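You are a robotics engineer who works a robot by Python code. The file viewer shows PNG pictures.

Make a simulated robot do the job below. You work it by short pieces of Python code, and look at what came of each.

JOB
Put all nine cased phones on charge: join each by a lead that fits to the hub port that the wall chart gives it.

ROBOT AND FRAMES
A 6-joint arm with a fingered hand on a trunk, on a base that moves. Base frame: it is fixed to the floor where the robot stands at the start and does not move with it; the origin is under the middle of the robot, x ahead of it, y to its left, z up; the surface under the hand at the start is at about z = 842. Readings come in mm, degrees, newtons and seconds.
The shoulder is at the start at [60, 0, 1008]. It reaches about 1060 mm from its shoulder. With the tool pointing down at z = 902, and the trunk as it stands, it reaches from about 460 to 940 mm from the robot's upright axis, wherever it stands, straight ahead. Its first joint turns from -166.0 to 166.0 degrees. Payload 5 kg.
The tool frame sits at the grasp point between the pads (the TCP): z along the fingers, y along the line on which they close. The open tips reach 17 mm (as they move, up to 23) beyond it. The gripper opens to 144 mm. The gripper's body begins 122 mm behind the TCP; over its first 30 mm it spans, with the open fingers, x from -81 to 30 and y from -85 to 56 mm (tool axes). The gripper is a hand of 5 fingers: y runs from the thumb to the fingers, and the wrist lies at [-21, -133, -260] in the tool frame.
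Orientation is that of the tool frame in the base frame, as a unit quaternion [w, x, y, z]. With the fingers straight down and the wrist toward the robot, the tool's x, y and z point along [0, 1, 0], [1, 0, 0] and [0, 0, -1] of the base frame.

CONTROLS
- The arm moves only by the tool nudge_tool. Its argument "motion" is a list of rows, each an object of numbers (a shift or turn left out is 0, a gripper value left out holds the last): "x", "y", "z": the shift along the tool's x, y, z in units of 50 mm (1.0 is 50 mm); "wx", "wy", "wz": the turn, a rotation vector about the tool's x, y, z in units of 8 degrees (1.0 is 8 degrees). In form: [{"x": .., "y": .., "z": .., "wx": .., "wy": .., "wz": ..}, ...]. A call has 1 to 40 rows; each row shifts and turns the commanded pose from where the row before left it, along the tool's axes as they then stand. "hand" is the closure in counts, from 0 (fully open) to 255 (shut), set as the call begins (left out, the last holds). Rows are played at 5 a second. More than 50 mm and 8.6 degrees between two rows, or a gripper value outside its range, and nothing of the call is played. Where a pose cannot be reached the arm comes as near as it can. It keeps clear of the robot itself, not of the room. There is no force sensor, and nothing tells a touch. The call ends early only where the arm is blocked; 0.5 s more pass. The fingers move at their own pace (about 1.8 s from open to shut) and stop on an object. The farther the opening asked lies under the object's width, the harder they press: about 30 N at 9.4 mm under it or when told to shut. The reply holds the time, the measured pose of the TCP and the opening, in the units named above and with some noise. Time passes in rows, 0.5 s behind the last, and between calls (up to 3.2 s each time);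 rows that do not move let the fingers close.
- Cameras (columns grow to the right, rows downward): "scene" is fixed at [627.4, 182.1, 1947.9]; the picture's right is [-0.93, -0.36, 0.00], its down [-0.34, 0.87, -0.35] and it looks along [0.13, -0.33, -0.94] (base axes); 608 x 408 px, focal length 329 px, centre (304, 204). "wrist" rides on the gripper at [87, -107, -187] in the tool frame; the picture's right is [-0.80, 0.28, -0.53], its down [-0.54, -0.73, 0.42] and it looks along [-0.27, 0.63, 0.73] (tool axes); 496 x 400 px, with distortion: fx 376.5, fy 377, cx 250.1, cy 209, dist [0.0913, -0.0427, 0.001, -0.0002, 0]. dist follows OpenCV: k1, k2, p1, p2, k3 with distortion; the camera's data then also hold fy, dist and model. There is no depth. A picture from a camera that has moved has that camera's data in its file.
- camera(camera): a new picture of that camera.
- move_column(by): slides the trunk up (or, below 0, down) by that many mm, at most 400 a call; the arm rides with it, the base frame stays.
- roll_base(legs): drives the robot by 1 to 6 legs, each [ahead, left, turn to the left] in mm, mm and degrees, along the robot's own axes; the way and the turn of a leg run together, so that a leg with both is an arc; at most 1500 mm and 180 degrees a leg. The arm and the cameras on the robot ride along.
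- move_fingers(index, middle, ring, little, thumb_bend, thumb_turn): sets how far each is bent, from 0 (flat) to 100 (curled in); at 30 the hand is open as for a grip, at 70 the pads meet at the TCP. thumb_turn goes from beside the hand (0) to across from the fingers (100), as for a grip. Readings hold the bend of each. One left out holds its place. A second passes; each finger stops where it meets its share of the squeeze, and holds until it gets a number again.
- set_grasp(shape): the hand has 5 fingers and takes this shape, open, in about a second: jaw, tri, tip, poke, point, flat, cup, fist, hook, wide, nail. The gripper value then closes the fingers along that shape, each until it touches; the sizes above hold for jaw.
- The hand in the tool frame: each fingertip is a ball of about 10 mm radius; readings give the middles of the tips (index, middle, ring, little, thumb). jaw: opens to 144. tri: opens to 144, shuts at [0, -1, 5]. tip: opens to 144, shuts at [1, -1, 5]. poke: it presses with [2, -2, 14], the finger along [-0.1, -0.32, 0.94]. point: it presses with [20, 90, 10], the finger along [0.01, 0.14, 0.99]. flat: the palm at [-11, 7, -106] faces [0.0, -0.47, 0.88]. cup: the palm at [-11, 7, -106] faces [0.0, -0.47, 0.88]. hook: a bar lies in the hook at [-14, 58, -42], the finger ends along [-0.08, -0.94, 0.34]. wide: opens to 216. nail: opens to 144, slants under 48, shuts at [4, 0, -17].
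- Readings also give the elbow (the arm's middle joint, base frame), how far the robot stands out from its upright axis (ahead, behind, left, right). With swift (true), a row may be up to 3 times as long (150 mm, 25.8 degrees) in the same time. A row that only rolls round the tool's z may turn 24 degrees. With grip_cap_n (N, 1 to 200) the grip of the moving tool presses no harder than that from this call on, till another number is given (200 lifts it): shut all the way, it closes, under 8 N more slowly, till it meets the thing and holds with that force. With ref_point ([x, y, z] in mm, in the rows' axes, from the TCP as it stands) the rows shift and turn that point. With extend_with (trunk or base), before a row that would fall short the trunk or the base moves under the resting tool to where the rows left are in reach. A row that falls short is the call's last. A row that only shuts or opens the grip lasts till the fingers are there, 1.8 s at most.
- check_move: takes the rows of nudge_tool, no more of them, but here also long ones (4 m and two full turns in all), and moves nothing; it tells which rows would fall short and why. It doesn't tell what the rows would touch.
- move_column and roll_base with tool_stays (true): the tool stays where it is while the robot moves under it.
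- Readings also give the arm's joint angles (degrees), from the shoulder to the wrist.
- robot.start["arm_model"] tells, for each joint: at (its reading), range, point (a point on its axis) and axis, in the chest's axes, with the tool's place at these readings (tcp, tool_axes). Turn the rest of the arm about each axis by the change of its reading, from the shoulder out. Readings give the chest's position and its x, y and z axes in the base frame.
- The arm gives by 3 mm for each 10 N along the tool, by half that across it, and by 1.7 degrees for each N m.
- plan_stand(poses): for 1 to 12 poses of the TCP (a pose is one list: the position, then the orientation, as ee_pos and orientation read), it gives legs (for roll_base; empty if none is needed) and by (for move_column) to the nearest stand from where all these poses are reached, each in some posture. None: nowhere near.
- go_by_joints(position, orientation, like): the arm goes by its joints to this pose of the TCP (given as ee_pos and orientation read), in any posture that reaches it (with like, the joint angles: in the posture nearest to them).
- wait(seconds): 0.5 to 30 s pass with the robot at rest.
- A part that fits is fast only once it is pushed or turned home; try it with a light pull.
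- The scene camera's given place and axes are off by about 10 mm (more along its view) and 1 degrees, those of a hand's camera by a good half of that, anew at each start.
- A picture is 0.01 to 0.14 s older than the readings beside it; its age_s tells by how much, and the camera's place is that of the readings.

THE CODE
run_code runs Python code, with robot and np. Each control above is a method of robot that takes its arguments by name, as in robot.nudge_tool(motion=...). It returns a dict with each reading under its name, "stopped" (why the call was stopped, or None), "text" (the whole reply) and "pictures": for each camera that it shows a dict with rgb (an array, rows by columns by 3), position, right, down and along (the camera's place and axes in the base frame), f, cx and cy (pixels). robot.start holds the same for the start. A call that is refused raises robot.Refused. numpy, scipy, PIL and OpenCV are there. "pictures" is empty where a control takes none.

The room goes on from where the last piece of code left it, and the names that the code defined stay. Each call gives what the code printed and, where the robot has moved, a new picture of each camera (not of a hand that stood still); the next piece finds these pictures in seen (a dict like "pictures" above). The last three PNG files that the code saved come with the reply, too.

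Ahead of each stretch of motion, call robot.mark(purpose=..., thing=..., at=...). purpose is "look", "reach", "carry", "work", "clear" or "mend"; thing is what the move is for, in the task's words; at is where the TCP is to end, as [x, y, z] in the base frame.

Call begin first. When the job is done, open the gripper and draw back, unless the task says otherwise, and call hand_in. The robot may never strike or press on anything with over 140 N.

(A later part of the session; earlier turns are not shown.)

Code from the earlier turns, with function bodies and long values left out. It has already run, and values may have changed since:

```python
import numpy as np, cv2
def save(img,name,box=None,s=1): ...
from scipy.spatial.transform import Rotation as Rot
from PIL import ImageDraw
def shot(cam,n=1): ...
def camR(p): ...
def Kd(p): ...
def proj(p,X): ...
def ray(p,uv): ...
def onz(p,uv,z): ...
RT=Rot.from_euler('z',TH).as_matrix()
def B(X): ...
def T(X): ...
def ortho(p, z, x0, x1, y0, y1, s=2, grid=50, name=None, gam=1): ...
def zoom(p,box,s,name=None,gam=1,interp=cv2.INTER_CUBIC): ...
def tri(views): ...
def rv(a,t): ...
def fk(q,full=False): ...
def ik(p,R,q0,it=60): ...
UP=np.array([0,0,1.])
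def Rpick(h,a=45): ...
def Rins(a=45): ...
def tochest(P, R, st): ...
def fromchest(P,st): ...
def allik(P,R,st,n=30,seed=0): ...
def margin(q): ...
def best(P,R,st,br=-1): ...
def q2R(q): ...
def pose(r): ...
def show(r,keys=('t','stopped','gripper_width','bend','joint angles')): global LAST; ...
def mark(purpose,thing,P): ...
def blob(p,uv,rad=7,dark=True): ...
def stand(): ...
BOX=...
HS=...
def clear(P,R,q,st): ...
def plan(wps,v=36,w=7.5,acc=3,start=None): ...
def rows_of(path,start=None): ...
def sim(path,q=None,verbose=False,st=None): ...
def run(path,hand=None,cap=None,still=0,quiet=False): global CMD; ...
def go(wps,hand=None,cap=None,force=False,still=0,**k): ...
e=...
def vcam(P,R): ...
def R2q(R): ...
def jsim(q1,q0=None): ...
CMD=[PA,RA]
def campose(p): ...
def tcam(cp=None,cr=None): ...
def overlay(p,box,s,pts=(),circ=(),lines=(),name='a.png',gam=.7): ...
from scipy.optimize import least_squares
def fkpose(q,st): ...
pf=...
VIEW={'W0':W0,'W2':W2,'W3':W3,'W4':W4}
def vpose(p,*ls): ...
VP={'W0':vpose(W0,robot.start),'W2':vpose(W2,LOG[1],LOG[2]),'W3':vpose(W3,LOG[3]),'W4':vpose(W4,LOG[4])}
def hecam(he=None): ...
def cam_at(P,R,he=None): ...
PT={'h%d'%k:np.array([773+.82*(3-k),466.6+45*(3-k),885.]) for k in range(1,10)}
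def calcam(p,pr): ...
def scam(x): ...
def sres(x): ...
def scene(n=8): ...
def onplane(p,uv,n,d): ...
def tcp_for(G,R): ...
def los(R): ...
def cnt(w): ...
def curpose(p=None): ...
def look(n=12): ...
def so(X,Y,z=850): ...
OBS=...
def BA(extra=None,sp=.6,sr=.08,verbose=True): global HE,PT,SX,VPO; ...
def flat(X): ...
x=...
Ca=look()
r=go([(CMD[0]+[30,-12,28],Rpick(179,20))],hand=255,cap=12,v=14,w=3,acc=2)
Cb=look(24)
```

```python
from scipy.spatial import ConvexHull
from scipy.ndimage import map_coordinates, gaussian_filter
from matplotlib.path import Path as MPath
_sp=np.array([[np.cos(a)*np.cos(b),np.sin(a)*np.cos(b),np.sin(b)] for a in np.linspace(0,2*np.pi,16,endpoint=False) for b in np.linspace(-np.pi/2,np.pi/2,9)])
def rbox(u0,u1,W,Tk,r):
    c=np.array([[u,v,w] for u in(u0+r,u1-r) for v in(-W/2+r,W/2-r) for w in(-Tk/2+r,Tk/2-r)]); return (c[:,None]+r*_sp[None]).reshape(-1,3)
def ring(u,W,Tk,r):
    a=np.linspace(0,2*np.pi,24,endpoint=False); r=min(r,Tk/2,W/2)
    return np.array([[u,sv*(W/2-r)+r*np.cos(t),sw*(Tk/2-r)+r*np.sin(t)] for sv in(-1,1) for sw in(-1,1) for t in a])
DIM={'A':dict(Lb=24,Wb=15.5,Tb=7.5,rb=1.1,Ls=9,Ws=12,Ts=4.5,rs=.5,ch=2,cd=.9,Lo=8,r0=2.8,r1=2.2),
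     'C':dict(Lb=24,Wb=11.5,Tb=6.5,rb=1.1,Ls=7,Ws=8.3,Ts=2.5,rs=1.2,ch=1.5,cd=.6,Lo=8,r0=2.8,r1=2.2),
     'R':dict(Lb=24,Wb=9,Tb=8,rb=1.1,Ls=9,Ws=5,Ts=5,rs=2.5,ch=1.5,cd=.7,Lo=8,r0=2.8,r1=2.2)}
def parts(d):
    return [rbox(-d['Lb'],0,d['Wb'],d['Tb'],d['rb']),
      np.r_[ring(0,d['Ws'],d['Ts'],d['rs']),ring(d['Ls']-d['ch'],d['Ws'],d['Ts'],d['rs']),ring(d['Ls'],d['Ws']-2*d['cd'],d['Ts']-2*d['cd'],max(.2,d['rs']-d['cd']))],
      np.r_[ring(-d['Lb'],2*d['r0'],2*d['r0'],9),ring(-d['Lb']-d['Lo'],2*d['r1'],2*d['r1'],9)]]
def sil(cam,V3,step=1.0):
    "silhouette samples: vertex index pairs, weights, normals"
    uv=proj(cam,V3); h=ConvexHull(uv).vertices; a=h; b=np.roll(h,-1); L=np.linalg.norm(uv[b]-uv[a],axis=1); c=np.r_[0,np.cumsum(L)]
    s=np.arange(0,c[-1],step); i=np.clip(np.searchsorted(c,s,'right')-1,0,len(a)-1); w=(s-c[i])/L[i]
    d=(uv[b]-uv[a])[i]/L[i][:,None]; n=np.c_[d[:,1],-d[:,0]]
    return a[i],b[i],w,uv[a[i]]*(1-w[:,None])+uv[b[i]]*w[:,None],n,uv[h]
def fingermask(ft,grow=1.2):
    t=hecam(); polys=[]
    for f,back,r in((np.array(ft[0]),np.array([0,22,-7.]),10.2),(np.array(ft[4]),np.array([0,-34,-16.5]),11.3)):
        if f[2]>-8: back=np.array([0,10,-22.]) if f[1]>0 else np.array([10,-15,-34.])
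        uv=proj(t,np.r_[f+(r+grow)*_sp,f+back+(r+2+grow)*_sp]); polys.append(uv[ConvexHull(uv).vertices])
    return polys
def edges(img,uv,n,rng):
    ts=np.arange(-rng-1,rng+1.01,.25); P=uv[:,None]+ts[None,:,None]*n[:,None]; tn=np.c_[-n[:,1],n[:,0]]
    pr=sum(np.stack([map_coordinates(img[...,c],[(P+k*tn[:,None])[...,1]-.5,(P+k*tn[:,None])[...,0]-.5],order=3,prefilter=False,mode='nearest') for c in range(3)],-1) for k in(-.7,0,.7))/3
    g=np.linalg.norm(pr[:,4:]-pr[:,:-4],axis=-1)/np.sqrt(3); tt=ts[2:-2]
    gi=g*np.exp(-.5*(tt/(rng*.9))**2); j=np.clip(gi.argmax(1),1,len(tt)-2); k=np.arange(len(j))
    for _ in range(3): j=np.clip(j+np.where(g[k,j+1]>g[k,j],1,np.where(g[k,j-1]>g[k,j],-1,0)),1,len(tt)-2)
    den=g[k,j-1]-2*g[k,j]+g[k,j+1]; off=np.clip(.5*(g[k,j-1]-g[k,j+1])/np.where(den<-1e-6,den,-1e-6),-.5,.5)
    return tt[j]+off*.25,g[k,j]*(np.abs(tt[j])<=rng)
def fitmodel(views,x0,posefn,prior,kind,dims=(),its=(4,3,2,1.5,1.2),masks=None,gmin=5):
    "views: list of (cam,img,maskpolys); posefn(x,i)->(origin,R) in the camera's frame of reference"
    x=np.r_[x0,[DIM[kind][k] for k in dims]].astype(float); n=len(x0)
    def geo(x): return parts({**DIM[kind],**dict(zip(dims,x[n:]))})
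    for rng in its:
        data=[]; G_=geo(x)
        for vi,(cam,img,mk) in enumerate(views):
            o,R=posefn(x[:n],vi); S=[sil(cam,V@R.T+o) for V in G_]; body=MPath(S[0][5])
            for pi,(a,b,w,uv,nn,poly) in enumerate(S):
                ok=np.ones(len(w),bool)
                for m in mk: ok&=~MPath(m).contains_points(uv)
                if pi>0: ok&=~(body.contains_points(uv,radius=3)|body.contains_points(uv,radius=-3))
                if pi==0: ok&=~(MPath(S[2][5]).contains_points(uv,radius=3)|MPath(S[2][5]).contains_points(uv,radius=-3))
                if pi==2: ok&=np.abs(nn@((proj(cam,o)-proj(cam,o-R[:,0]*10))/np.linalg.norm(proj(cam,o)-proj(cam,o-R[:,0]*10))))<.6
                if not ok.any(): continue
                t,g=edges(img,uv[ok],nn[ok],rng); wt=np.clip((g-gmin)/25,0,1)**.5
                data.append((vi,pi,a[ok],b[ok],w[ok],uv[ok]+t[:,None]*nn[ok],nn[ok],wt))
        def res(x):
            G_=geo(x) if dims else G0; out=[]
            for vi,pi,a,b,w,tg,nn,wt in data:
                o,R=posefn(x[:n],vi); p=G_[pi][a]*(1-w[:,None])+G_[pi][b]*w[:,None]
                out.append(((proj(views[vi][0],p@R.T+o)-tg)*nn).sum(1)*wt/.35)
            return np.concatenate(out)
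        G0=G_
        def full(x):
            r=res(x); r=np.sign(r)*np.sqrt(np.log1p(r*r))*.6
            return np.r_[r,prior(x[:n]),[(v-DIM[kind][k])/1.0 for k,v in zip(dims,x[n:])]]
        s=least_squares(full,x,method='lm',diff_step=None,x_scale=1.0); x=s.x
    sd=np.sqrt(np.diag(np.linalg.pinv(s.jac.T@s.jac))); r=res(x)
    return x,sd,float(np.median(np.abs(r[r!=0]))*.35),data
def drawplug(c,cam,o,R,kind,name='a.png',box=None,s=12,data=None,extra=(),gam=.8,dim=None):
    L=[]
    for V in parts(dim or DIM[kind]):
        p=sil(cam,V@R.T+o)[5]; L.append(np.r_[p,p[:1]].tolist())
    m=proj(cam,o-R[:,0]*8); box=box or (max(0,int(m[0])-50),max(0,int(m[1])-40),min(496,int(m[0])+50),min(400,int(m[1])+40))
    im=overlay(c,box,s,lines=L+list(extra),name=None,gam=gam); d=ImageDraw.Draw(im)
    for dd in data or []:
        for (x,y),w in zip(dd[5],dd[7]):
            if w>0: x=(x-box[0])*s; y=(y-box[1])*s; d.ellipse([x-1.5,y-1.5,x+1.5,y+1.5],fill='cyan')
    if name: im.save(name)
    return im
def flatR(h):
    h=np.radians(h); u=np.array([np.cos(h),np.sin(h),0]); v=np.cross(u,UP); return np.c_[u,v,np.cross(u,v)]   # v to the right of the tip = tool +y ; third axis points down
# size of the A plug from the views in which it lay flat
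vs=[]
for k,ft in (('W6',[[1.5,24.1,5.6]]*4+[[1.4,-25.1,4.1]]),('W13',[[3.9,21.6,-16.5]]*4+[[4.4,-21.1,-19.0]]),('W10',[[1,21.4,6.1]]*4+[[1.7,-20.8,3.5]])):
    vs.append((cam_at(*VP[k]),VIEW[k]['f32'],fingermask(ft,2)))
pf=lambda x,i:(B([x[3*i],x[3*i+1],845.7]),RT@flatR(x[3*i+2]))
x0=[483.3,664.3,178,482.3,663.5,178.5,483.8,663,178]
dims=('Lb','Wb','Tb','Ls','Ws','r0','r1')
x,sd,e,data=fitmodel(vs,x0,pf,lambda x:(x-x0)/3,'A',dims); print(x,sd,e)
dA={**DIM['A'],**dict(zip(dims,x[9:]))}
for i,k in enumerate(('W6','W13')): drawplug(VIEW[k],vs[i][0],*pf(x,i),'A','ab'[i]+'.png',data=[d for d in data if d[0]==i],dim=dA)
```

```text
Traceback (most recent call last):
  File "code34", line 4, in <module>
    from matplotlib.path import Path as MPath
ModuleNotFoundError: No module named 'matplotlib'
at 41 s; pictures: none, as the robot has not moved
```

```python
from scipy.spatial import ConvexHull
from scipy.ndimage import map_coordinates, gaussian_filter
def inside(poly,uv,m=0):
    e=ConvexHull(poly).equations; return (uv@e[:,:2].T+e[:,2]).max(1)<m
_sp=np.array([[np.cos(a)*np.cos(b),np.sin(a)*np.cos(b),np.sin(b)] for a in np.linspace(0,2*np.pi,16,endpoint=False) for b in np.linspace(-np.pi/2,np.pi/2,9)])
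def rbox(u0,u1,W,Tk,r):
    c=np.array([[u,v,w] for u in(u0+r,u1-r) for v in(-W/2+r,W/2-r) for w in(-Tk/2+r,Tk/2-r)]); return (c[:,None]+r*_sp[None]).reshape(-1,3)
_a=np.linspace(0,2*np.pi,24,endpoint=False); _sv=np.repeat([-1,-1,1,1],24); _sw=np.repeat([-1,1,-1,1],24); _c=np.tile(np.cos(_a),4); _s=np.tile(np.sin(_a),4)
def ring(u,W,Tk,r):
    r=min(r,Tk/2,W/2); return np.c_[np.full(96,u),_sv*(W/2-r)+r*_c,_sw*(Tk/2-r)+r*_s]
DIM={'A':dict(Lb=24,Wb=15.5,Tb=7.5,rb=1.1,Ls=9,Ws=12,Ts=4.5,rs=.5,ch=2,cd=.9,Lo=8,r0=2.8,r1=2.2),
     'C':dict(Lb=24,Wb=11.5,Tb=6.5,rb=1.1,Ls=7,Ws=8.3,Ts=2.5,rs=1.2,ch=1.5,cd=.6,Lo=8,r0=2.8,r1=2.2),
     'R':dict(Lb=24,Wb=9,Tb=8,rb=1.1,Ls=9,Ws=5,Ts=5,rs=2.5,ch=1.5,cd=.7,Lo=8,r0=2.8,r1=2.2)}
def parts(d):
    return [rbox(-d['Lb'],0,d['Wb'],d['Tb'],d['rb']),
      np.r_[ring(0,d['Ws'],d['Ts'],d['rs']),ring(d['Ls']-d['ch'],d['Ws'],d['Ts'],d['rs']),ring(d['Ls'],d['Ws']-2*d['cd'],d['Ts']-2*d['cd'],max(.2,d['rs']-d['cd']))],
      np.r_[ring(-d['Lb'],2*d['r0'],2*d['r0'],9),ring(-d['Lb']-d['Lo'],2*d['r1'],2*d['r1'],9)]]
def sil(cam,V3,step=1.0):
    uv=proj(cam,V3); h=ConvexHull(uv).vertices; a=h; b=np.roll(h,-1); L=np.linalg.norm(uv[b]-uv[a],axis=1); c=np.r_[0,np.cumsum(L)]
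    s=np.arange(0,c[-1],step); i=np.clip(np.searchsorted(c,s,'right')-1,0,len(a)-1); w=(s-c[i])/L[i]
    d=(uv[b]-uv[a])[i]/L[i][:,None]; n=np.c_[d[:,1],-d[:,0]]
    return a[i],b[i],w,uv[a[i]]*(1-w[:,None])+uv[b[i]]*w[:,None],n,uv[h]
def fingermask(ft,grow=1.2):
    t=hecam(); polys=[]
    for f,back,r in((np.array(ft[0]),np.array([0,22,-7.]),9.8),(np.array(ft[4]),np.array([0,-34,-16.5]),11.3)):
        if f[2]>-8: back=np.array([0,10,-22.]) if f[1]>0 else np.array([10,-15,-34.])
        uv=proj(t,np.r_[f+(r+grow)*_sp,f+back+(r+2+grow)*_sp]); polys.append(uv[ConvexHull(uv).vertices])
    return polys
def edges(img,uv,n,rng):
    ts=np.arange(-rng-1,rng+1.01,.25); P=uv[:,None]+ts[None,:,None]*n[:,None]; tn=np.c_[-n[:,1],n[:,0]]
    pr=sum(np.stack([map_coordinates(img[...,c],[(P+k*tn[:,None])[...,1]-.5,(P+k*tn[:,None])[...,0]-.5],order=3,prefilter=False,mode='nearest') for c in range(3)],-1) for k in(-.7,0,.7))/3
    g=np.linalg.norm(pr[:,4:]-pr[:,:-4],axis=-1)/np.sqrt(3); tt=ts[2:-2]
    gi=g*np.exp(-.5*(tt/(rng*.9))**2); j=np.clip(gi.argmax(1),1,len(tt)-2); k=np.arange(len(j))
    for _ in range(3): j=np.clip(j+np.where(g[k,j+1]>g[k,j],1,np.where(g[k,j-1]>g[k,j],-1,0)),1,len(tt)-2)
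    den=g[k,j-1]-2*g[k,j]+g[k,j+1]; off=np.clip(.5*(g[k,j-1]-g[k,j+1])/np.where(den<-1e-6,den,-1e-6),-.5,.5)
    return tt[j]+off*.25,g[k,j]*(np.abs(tt[j])<=rng)
def fitmodel(views,x0,posefn,prior,kind,dims=(),its=(4,3,2,1.5,1.2),gmin=4,use=(0,1,2)):
    x=np.r_[x0,[DIM[kind][k] for k in dims]].astype(float); n=len(x0)
    def geo(x): return parts({**DIM[kind],**dict(zip(dims,x[n:]))})
    for rng in its:
        data=[]; G0=geo(x)
        for vi,(cam,img,mk) in enumerate(views):
            o,R=posefn(x[:n],vi); S=[sil(cam,V@R.T+o) for V in G0]
            for pi,(a,b,w,uv,nn,poly) in enumerate(S):
                ok=np.full(len(w),pi in use)
                for m in mk: ok&=~inside(m,uv)
                if pi>0: ok&=~inside(S[0][5],uv,1.5)
                if pi==0: ok&=~inside(S[2][5],uv,1.5)
                if pi==2:
                    ax=proj(cam,o)-proj(cam,o-R[:,0]*10); ok&=np.abs(nn@ax/np.linalg.norm(ax))<.6
                if not ok.any(): continue
                t,g=edges(img,uv[ok],nn[ok],rng); wt=np.clip((g-gmin)/25,0,1)**.5
                data.append((vi,pi,a[ok],b[ok],w[ok],uv[ok]+t[:,None]*nn[ok],nn[ok],wt))
        def res(x):
            G_=geo(x) if dims else G0; out=[]
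            for vi,pi,a,b,w,tg,nn,wt in data:
                o,R=posefn(x[:n],vi); p=G_[pi][a]*(1-w[:,None])+G_[pi][b]*w[:,None]
                out.append(((proj(views[vi][0],p@R.T+o)-tg)*nn).sum(1)*wt/.35)
            return np.concatenate(out)
        def full(x):
            r=res(x); r=np.sign(r)*np.sqrt(np.log1p(r*r))*.6
            return np.r_[r,prior(x[:n]),[(v-DIM[kind][k])/1.0 for k,v in zip(dims,x[n:])]]
        s=least_squares(full,x,method='lm'); x=s.x
    sd=np.sqrt(np.diag(np.linalg.pinv(s.jac.T@s.jac))); r=res(x)
    return x,sd,round(float(np.median(np.abs(r[r!=0]))*.35),2),data
def drawplug(c,cam,o,R,kind,name='a.png',box=None,s=12,data=None,extra=(),gam=.8,dim=None):
    L=[]
    for V in parts(dim or DIM[kind]):
        p=sil(cam,V@R.T+o)[5]; L.append(np.r_[p,p[:1]].tolist())
    m=proj(cam,o-R[:,0]*8); box=box or (max(0,int(m[0])-50),max(0,int(m[1])-40),min(496,int(m[0])+50),min(400,int(m[1])+40))
    im=overlay(c,box,s,lines=L+list(extra),name=None,gam=gam); d=ImageDraw.Draw(im)
    for dd in data or []:
        for (x,y),w in zip(dd[5],dd[7]):
            if w>0: x=(x-box[0])*s; y=(y-box[1])*s; d.ellipse([x-1.5,y-1.5,x+1.5,y+1.5],fill='cyan')
    if name: im.save(name)
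    return im
def flatR(h):
    h=np.radians(h); u=np.array([np.cos(h),np.sin(h),0]); v=np.cross(u,UP); return np.c_[u,v,np.cross(u,v)]
vs=[]
for k,ft in (('W6',[[1.5,24.1,5.6]]*4+[[1.4,-25.1,4.1]]),('W13',[[3.9,21.6,-16.5]]*4+[[4.4,-21.1,-19.0]]),('W10',[[1,21.4,6.1]]*4+[[1.7,-20.8,3.5]])):
    vs.append((cam_at(*VP[k]),VIEW[k]['f32'],fingermask(ft,2)))
pf=lambda x,i:(B([x[3*i],x[3*i+1],845.7]),RT@flatR(x[3*i+2]))
x0=np.array([483.3,664.3,178,482.3,663.5,178.5,483.8,663,178])
dims=('Lb','Wb','Tb','Ls','Ws','r0','r1')
x,sd,e,data=fitmodel(vs,x0,pf,lambda x:(x-x0)/3,'A',dims); print(x,sd,e)
dA={**DIM['A'],**dict(zip(dims,x[9:]))}
for i,k in enumerate(('W6','W13')): drawplug(VIEW[k],vs[i][0],*pf(x,i),'A','ab'[i]+'.png',data=[d for d in data if d[0]==i],dim=dA)
```

```text
[483.19 664.5  176.35 482.33 663.14 179.23 482.94 662.73 177.36  23.23  15.32   7.19   9.13   9.48   2.78   2.2 ] [0.11 0.15 0.35 0.07 0.13 0.3  0.1  0.13 0.45 0.13 0.22 0.47 0.23 0.3  0.15 0.1 ] 0.12
at 41 s; pictures: a.png, b.png
```

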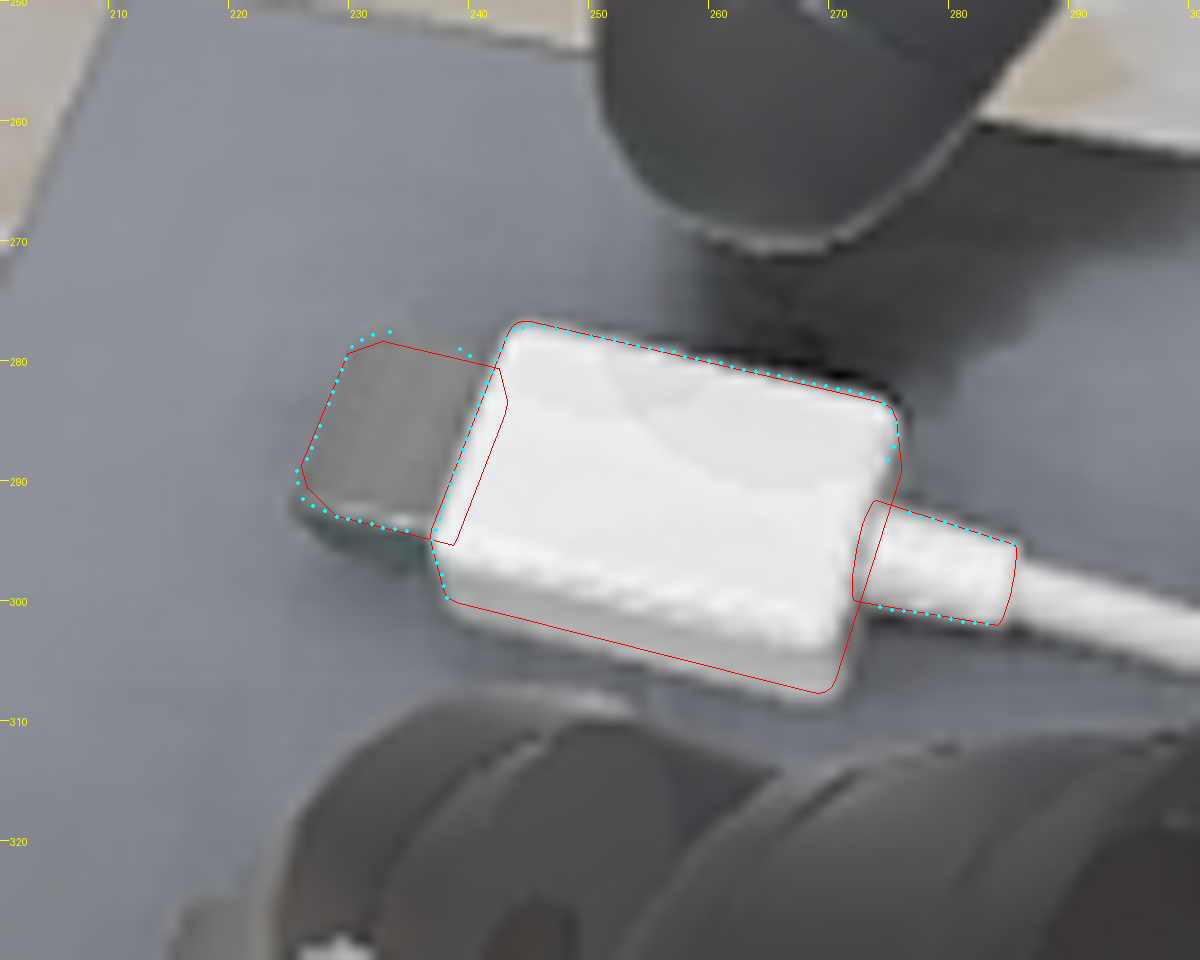

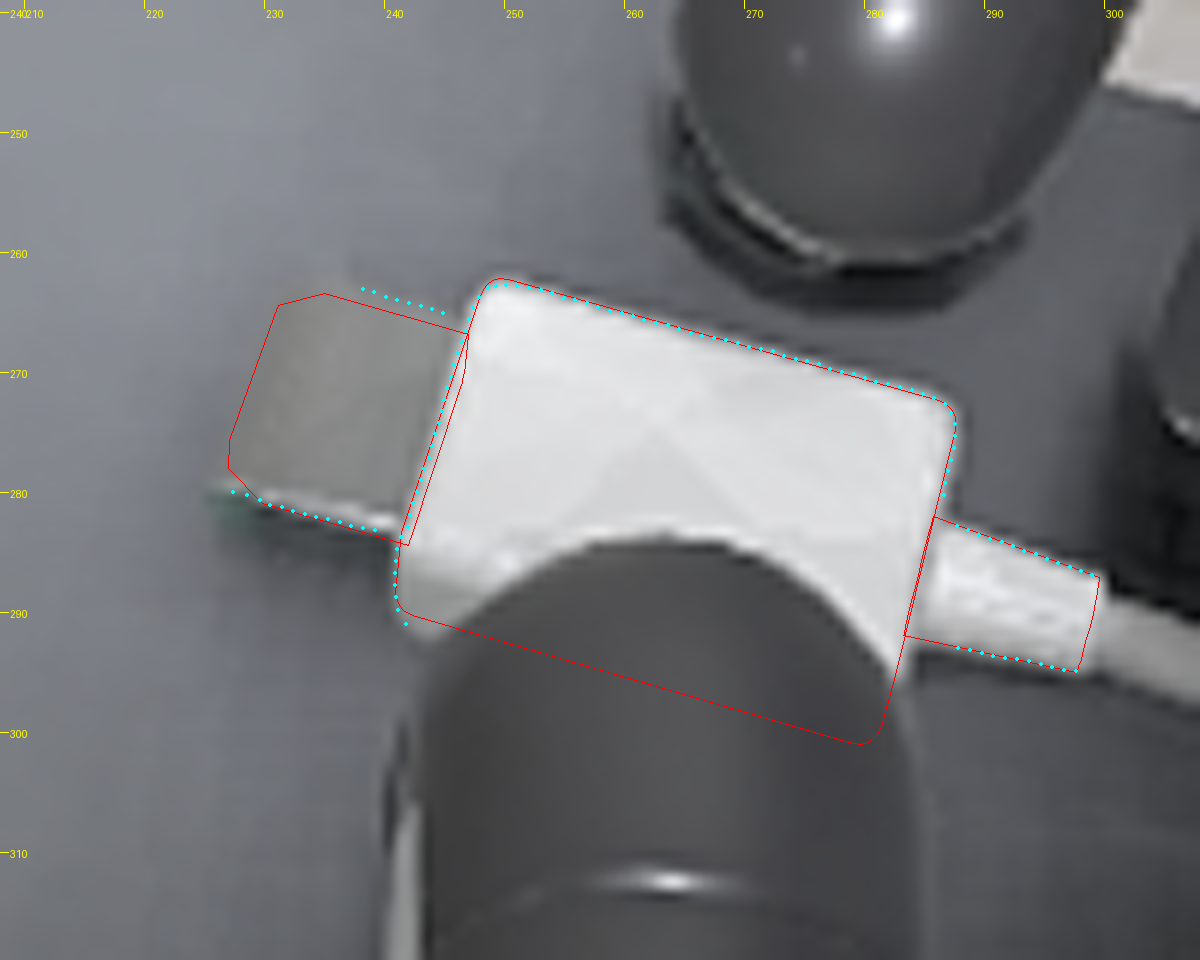

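```python
DIM['A'].update(Lb=23.2,Wb=15.6,Tb=7.8,Ls=9.5,Ws=12,Ts=4.5)
def inhandR(x):  # x[3]=slant a, x[4]=yaw about plug normal, x[5]=roll about plug axis
    a=np.radians(x[3]); u=np.array([np.cos(a),0,np.sin(a)]); v=np.array([0,1.,0])
    return np.c_[u,v,np.cross(u,v)]@Rot.from_euler('zx',[x[4],x[5]],degrees=True).as_matrix()
def fithand(c,kind,x0,use=(0,2),name='a.png',its=(4,3,2,1.5,1.2),sy=.5,masks=(),**k):
    ft=np.array(c['ft']); ym=(ft[0,1]+ft[4,1])/2+.5; x0=np.array(x0,float)
    def prior(x):
        g=x[:3]-inhandR(x)[:,0]*16
        return np.r_[(g[1]-ym)/sy,(x[:3]-x0[:3])/6,(x[3]-x0[3])/15,x[4]/5,x[5]/5]
    t=hecam(); x,sd,e,data=fitmodel([(t,c['f32'],fingermask(ft)+list(masks))],x0,lambda x,i:(x[:3],inhandR(x)),prior,kind,use=use,its=its,**k)
    print('in hand',x.round(2),'+-',sd.round(1),'res',e,'tip',(x[:3]+inhandR(x)[:,0]*DIM[kind]['Ls']).round(2))
    drawplug(c,t,x[:3],inhandR(x),kind,name,data=data); return x
o=onplane(hecam(),(245.5,279.5),(0,1,0),-.3); print(o)
XH=fithand(Cb,'A',[*o,33,0,0])
HDIR=np.degrees(np.arctan2(*(PT['h1']-PT['h9'])[[1,0]]))-90; print('hub dir',HDIR)
def plugdown(yaw=None):
    y=np.radians(HDIR if yaw is None else yaw); v=np.array([-np.sin(y),np.cos(y),0]); u=-UP; return np.c_[u,v,np.cross(u,v)]
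def inspose(x,kind,port,h,Rw=None):
    Rp=inhandR(x); R=(plugdown() if Rw is None else Rw)@Rp.T; tip=x[:3]+Rp[:,0]*DIM[kind]['Ls']
    return np.array(port)+UP*h-R@tip,R
Ph,Rh=inspose(XH,'A',PT['h1'],45); print(Ph,Rh)
path=plan([((620,610,960),Rins(75)),(Ph,Rh)],v=30,w=7); sim(path,verbose=True)
c=cam_at(Ph,Rh); print(T(c['position']),proj(c,B(np.array([PT['h1'],PT['h2'],PT['h3']]))))
```

```text
[ 9.3  -0.3   3.64]
in hand [10.86 -0.78  1.93 28.74 -1.1  -1.14] +- [0.5 0.6 0.9 1.9 1.  4.3] res 0.12 tip [19.19 -0.97  6.5 ]
hub dir -0.9376409719528596
[777.11 558.34 937.77] [[-0.48  0.04  0.88]
 [ 0.03  1.   -0.02]
 [-0.88  0.02 -0.48]]
[529. 648. 895.] [  24.   37.    0.   99. -112.  -70.  100.] 0.0 (74.66748659835821, 'curl2', 'table')
[540. 643. 909.] [  24.   34.    0.  101. -113.  -67.   97.] 0.0 (92.59524046526542, 'curl2', 'table')
[558. 635. 928.] [  24.   30.    0.  103. -114.  -63.   92.] 0.0 (114.22623038834274, 'knuckle', 'table')
[577. 627. 944.] [  25.   26.    0.  106. -115.  -58.   86.] 0.0 (129.8513188276787, 'knuckle', 'table')
[596. 619. 955.] [  25.   23.    0.  108. -114.  -53.   78.] 0.0 (140.06039848628905, 'knuckle', 'table')
[617. 611. 960.] [  26.   22.    0.  110. -111.  -48.   69.] 0.0 (143.38843971054314, 'knuckle', 'table')
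[637. 604. 960.] [  27.   21.    0.  113. -106.  -42.   56.] 0.0 (141.34491773665673, 'knuckle', 'table')
[659. 596. 960.] [ 27.  21.   0. 115. -97. -38.  41.] 0.0 (138.33434528457758, 'knuckle', 'table')
[681. 588. 958.] [ 28.  21.   0. 116. -84. -35.  24.] 0.0 (133.04451955041577, 'knuckle', 'hub')
[704. 581. 956.] [ 29.  23.   0. 118. -69. -35.   5.] 0.0 (115.38957663249107, 'knuckle', 'hub')
[728. 573. 952.] [ 29.  26.   0. 118. -53. -38. -12.] 0.0 (96.96095765262842, 'knuckle', 'hub')
[752. 566. 946.] [ 30.  30.   0. 117. -40. -44. -26.] 0.0 (78.21398669495152, 'knuckle', 'hub')
[769. 561. 941.] [ 31.  33.   0. 116. -33. -49. -33.] 0.0 (66.16474191682771, 'knuckle', 'hub')
[777. 558. 938.] [ 31.  35.   0. 116. -30. -52. -36.] 0.0 (60.56772179491597, 'knuckle', 'hub')
  sim: rows 14 err 0.0 jump 19 margin 29 q5 35..70 clear 61 ('knuckle', 'hub') q [ 31.  35.   0. 116. -30. -52. -36.]
[577.85 458.33 943.46] [[155.64 252.32]
 [117.2  324.85]
 [ 63.93 424.79]]
at 41 s; pictures: a.png
```

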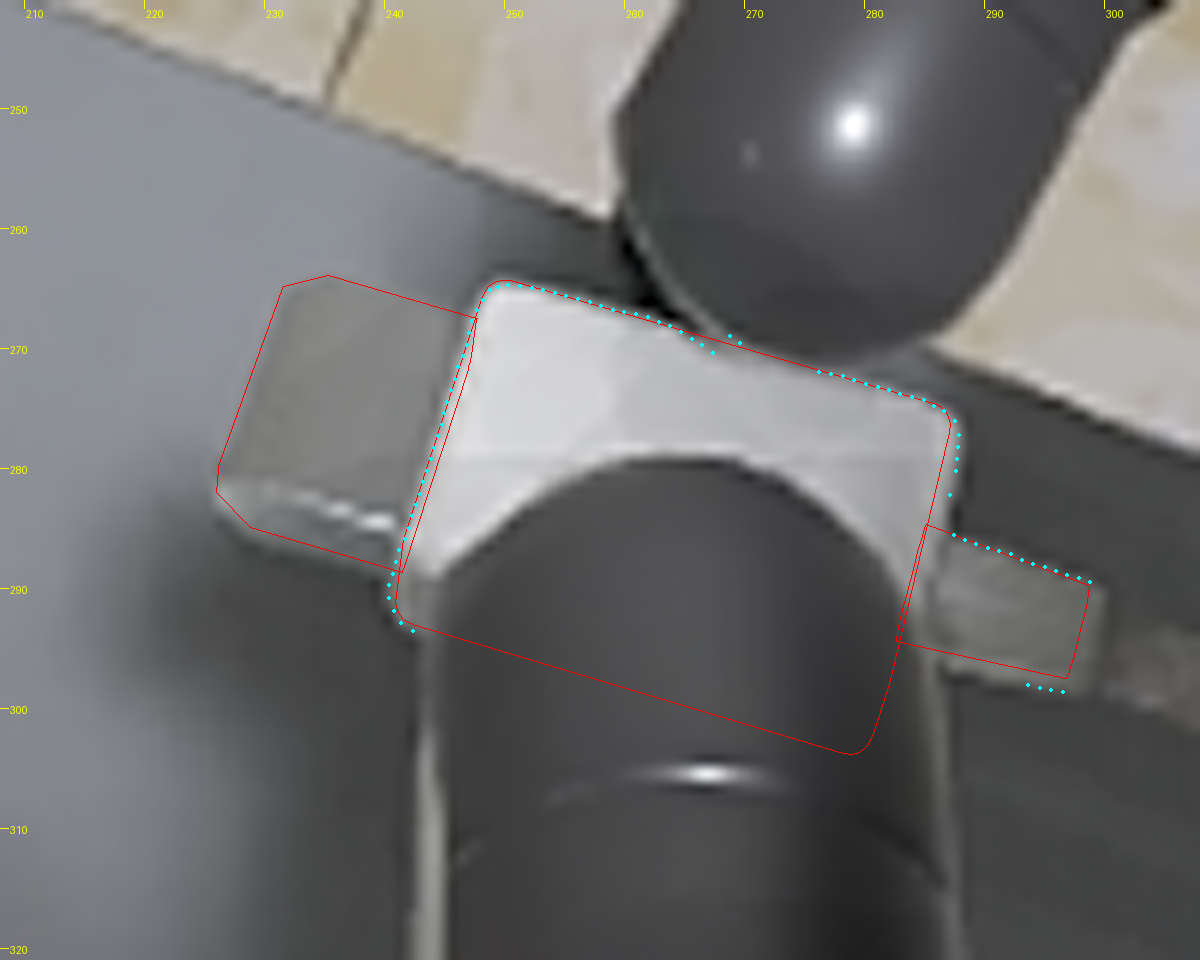

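```python
Pm,Rm=np.array([745,566,958.]),Rins(52)
c=cam_at(Pm,Rm); print(T(c['position']),proj(c,B(np.array([PT['h1'],PT['h2'],PT['h3']]))))
r=go([((620,612,960),Rins(80)),(Pm,Rm)],v=26,w=5.5)
Cm=look(16)
overlay(Cm,(0,0,496,400),3,pts=proj(Cm,B(np.array([PT['h%d'%k] for k in range(1,6)]))),name='b.png',gam=1)
XH=fithand(Cm,'A',XH)
```

```text
[ 568.41  458.96 1042.25] [[158.24 308.04]
 [124.83 373.18]
 [ 80.96 458.66]]
  sim: rows 13 err 0.0 jump 11 margin 39 q5 38..71 clear 74 ('curl2', 'table') q [ 32.  28.   0. 107. -85. -38.  21.]
TCP [743.2 564.9 957.2] t=44.3 stopped=None gripper_width=7.5 bend=[74.0, 100.0, 100.0, 100.0, 53.0, 100.0] joint angles=[31.5, 28.0, 0.0, 107.4, -85.4, -37.8, 22.2]
   meas-cmd [-1.8 -1.1 -0.8] [-0.21  0.29  0.25]
W17 pose-cmd [-1.7 -0.9 -0.6] [-0.21  0.31  0.25] fk-cmd [-2.5 -1.8  0.4]
in hand [12.04 -1.47 -0.24 26.6   0.31  1.22] +- [0.5 0.6 1.  2.3 1.3 4.3] res 0.11 tip [20.53 -1.42  4.01]
at 45 s; pictures: scene, wrist, b.png, a.png
```

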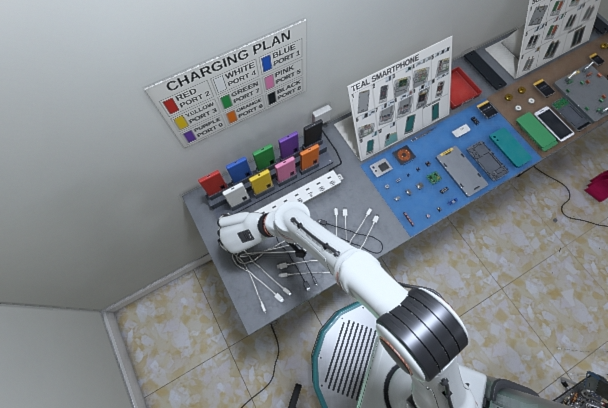

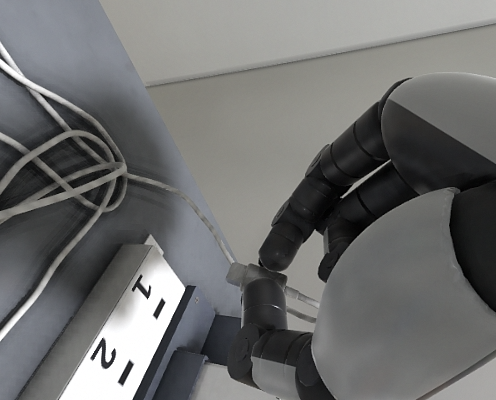

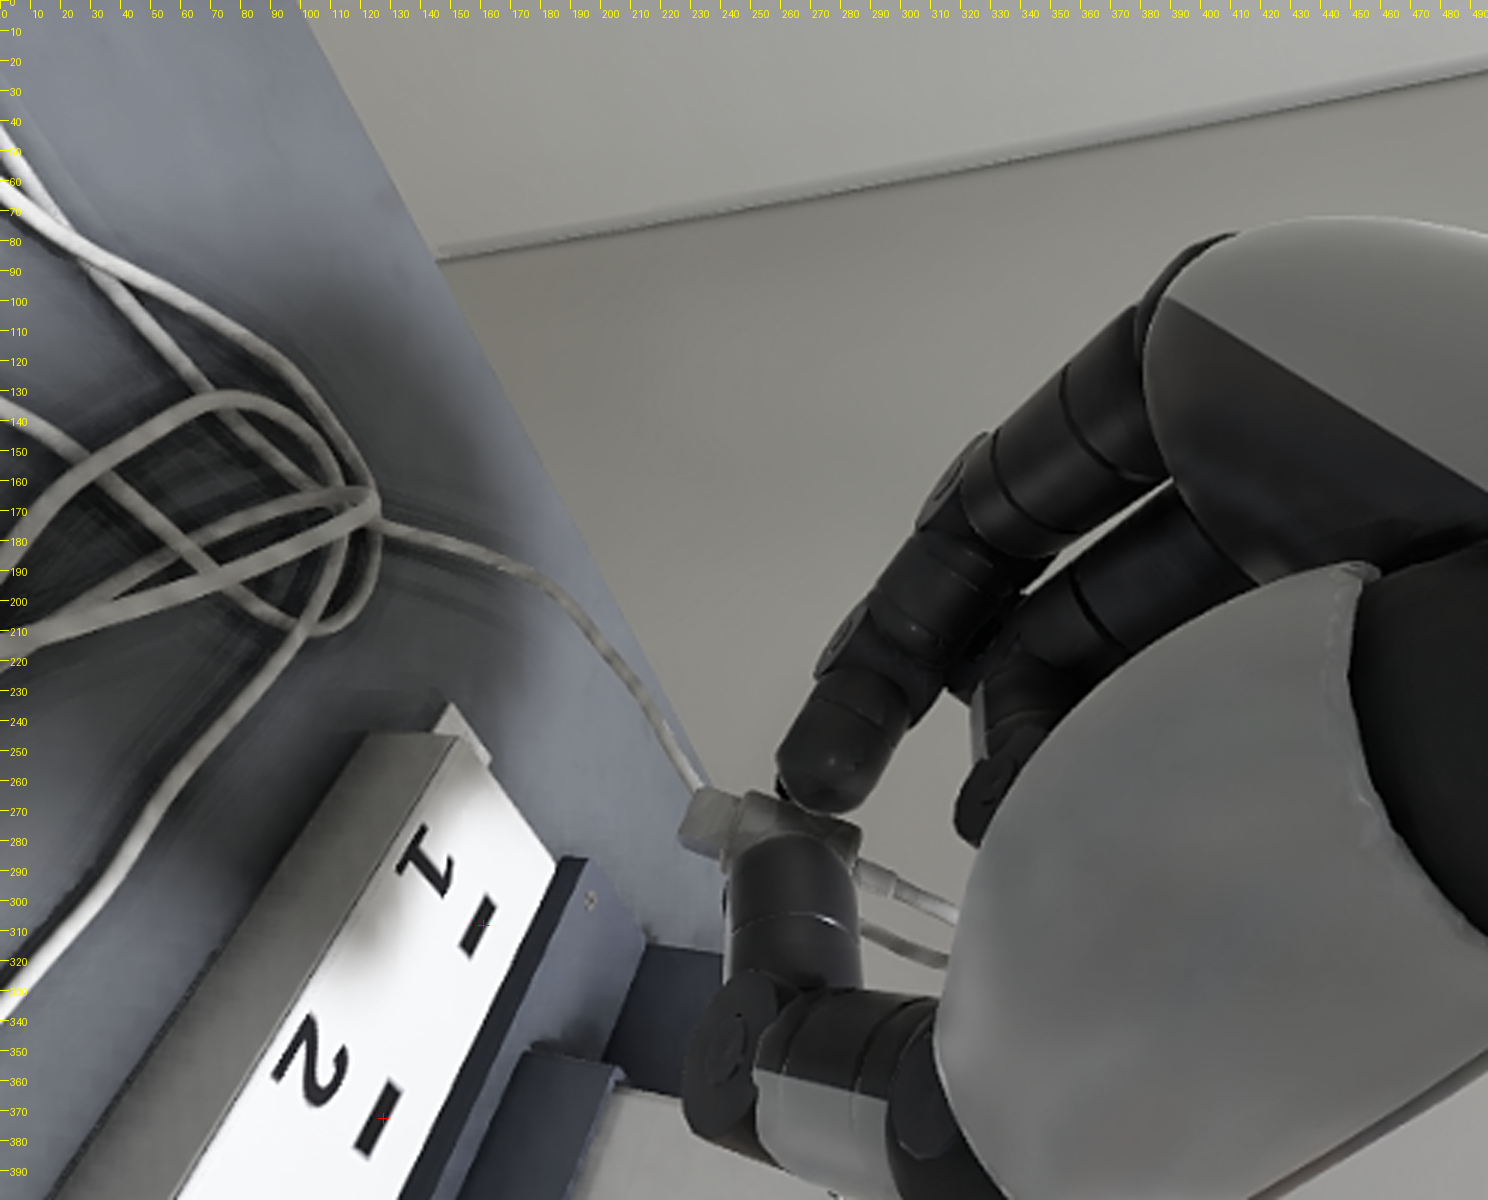

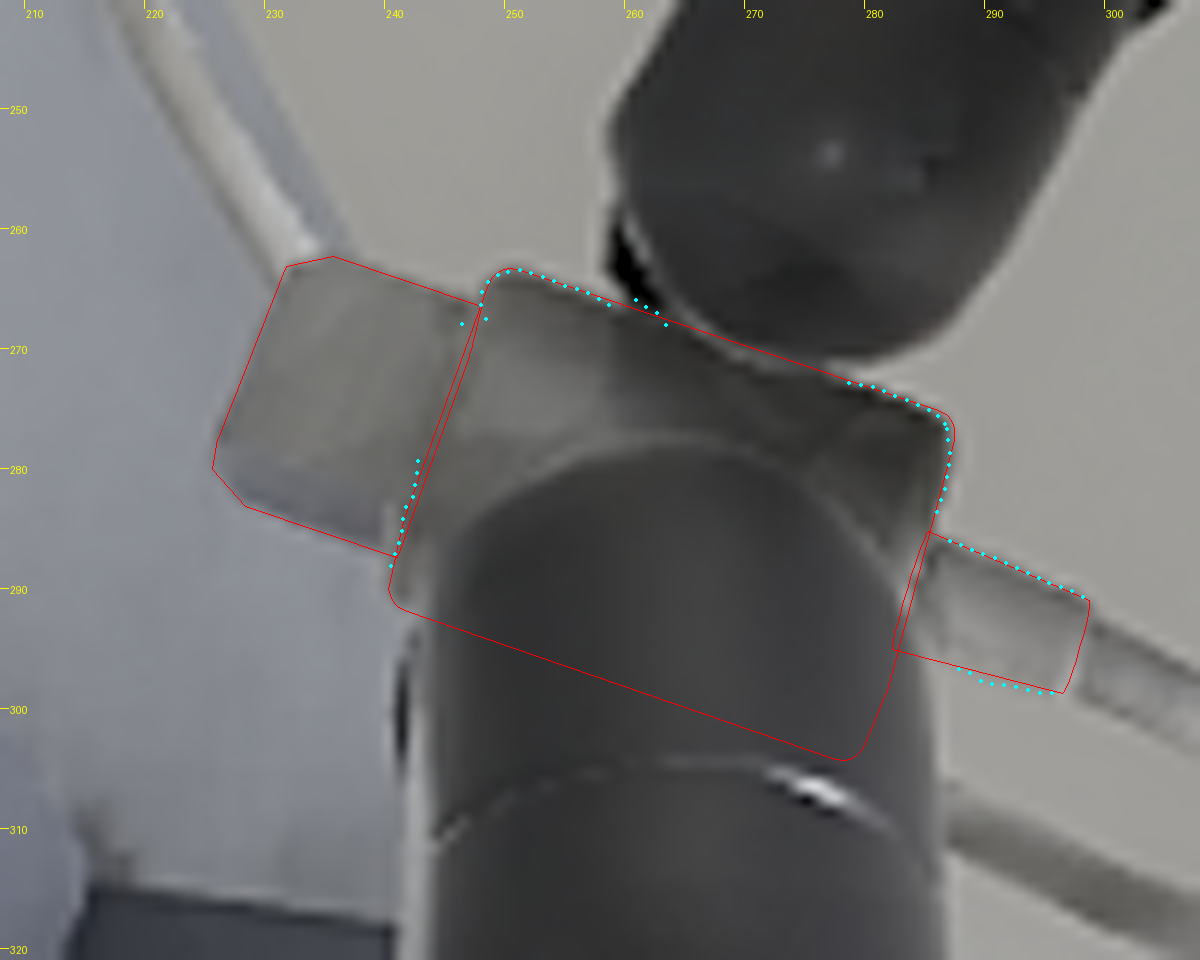

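```python
def portuv(c,P,wy=11,wx=7,dark=True):
    "image point of the dark opening's centre near bench point P"
    s=5; xs=np.arange(-wx,wx+.01,1/s); ys=np.arange(-wy,wy+.01,1/s); Y,X=np.meshgrid(ys,xs)
    W=np.stack([X+P[0],Y+P[1],np.full_like(X,P[2])],-1); uv=proj(c,B(W))
    g=map_coordinates(c['f32'].mean(2),[uv[...,1]-.5,uv[...,0]-.5],order=1,mode='nearest')
    bg=np.percentile(g,80); lo=np.percentile(g,4); m=np.clip(((bg-g)/(bg-lo)-.3)/.4,0,1)
    n,lab=cv2.connectedComponents((m>.05).astype(np.uint8)); cc=np.unravel_index(np.argmax(gaussian_filter(m,6)*np.exp(-(X**2+Y**2)/200)),m.shape); m=m*(lab==lab[cc])
    ctr=np.array([(m*X).sum(),(m*Y).sum()])/m.sum(); size=np.sqrt(12*np.array([(m*(X-ctr[0])**2).sum(),(m*(Y-ctr[1])**2).sum()])/m.sum())
    return proj(c,B(np.r_[ctr+P[:2],P[2]])),ctr,size
for k in (1,2):
    uv,ctr,size=portuv(Cm,PT['h%d'%k]); print(k,uv,ctr,size); OBS.append((Cm['key'],'h%d'%k,uv,.15))
BA(flat,verbose=False); print(PT['h1'],PT['h9'],PT['corner'],VPO[Cm['key']][0]-VP[Cm['key']][0])
ortho(calcam(Cm,VPO[Cm['key']]),PT['h1'][2],730,800,495,595,12,grid=10,name='a.png')
```

```text
1 [159.38 308.68] [-1.56 -1.13] [ 5.89 13.41]
2 [126.12 372.93] [-1.58 -0.67] [ 5.9  13.39]
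HE [-0.13  0.7  11.68  0.17  0.17 -0.05] +- [0.71 0.78 0.82 0.14 0.14 0.12] cost 20.1
[773.67 557.73 871.67] [767.52 197.76 871.68] [449.48 696.87 840.84] [-0.16  0.    0.35]
at 45 s; pictures: a.png
```

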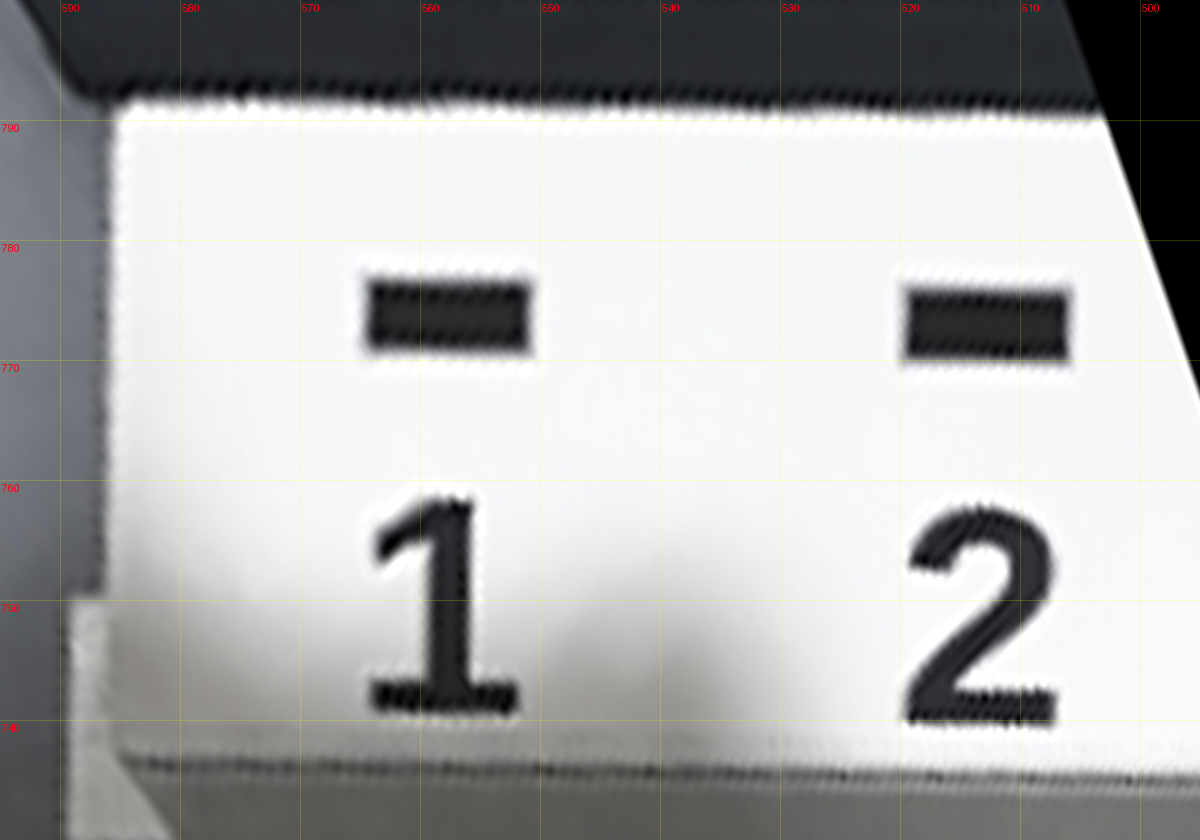

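```python
HS['cam']=((92,-114,-185),23); BOX['hub']=((736,165,800),(792,587,872)); BOX['table']=((449,-2000,700),(1000,697,842)); BOX['front']=((834,195,800),(856,560,998)); BOX['back']=((896,145,800),(916,612,1032))
HDIR=np.degrees(np.arctan2(*(PT['h1']-PT['h9'])[[1,0]]))-90
XH=fithand(Cm,'A',XH,use=(0,1,2),its=(2,1.5,1.2))
Ph,Rh=inspose(XH,'A',PT['h1'],16)
r=go([(Ph+[0,0,18],Rh),(Ph,Rh)],v=10,w=5,acc=2)
def portrect(c,P,w=13.4,t=5.9):
    Rw=plugdown(); return (proj(c,B(np.array([P+Rw[:,1]*a*w/2+Rw[:,2]*b*t/2 for a,b in((1,1),(1,-1),(-1,-1),(-1,1),(1,1))]))).tolist(),'lime')
Ch=look(24)
XH=fithand(Ch,'A',XH,use=(0,1,2),its=(3,2,1.5,1.2))
drawplug(Ch,hecam(),XH[:3],inhandR(XH),'A','b.png',box=(150,220,300,340),s=9,extra=[portrect(Ch,PT['h1'])])
def tipw(x,kind,pr): return pr[0]+pr[1]@(x[:3]+inhandR(x)[:,0]*DIM[kind]['Ls'])
print('tip-port',tipw(XH,'A',Ch['pr'])-PT['h1'],'axis',(Ch['pr'][1]@inhandR(XH))[:,0]*57.3)
```

```text
in hand [12.09 -1.46 -0.59 26.29  0.39  0.91] +- [0.3 0.5 0.8 1.8 1.  2.7] res 0.11 tip [20.61 -1.4   3.62]
  sim: rows 9 err 0.0 jump 12 margin 32 q5 37..56 clear 43 ('cam', 'table') q [ 31.  40.   0. 114. -28. -56. -40.]
TCP [778.2 558.  906.6] t=47.0 stopped=None gripper_width=7.5 bend=[74.0, 100.0, 100.0, 100.0, 52.0, 100.0] joint angles=[31.6, 39.6, 0.0, 114.4, -27.8, -56.3, -40.1]
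   meas-cmd [-1.4 -1.3 -1.1] [0.04 0.14 0.14]
W18 pose-cmd [-1.4 -1.9 -0.6] [0.07 0.14 0.12] fk-cmd [-0.7 -2.5  1.1]
in hand [11.46 -0.23  1.48 29.66  2.19 -2.04] +- [0.4 0.5 0.8 1.9 1.  3.5] res 0.2 tip [19.72  0.13  6.17]
tip-port [ 1.22 -0.36 15.07] axis [  3.14   1.86 -57.18]
at 47 s; pictures: scene, wrist, a.png, b.png
```

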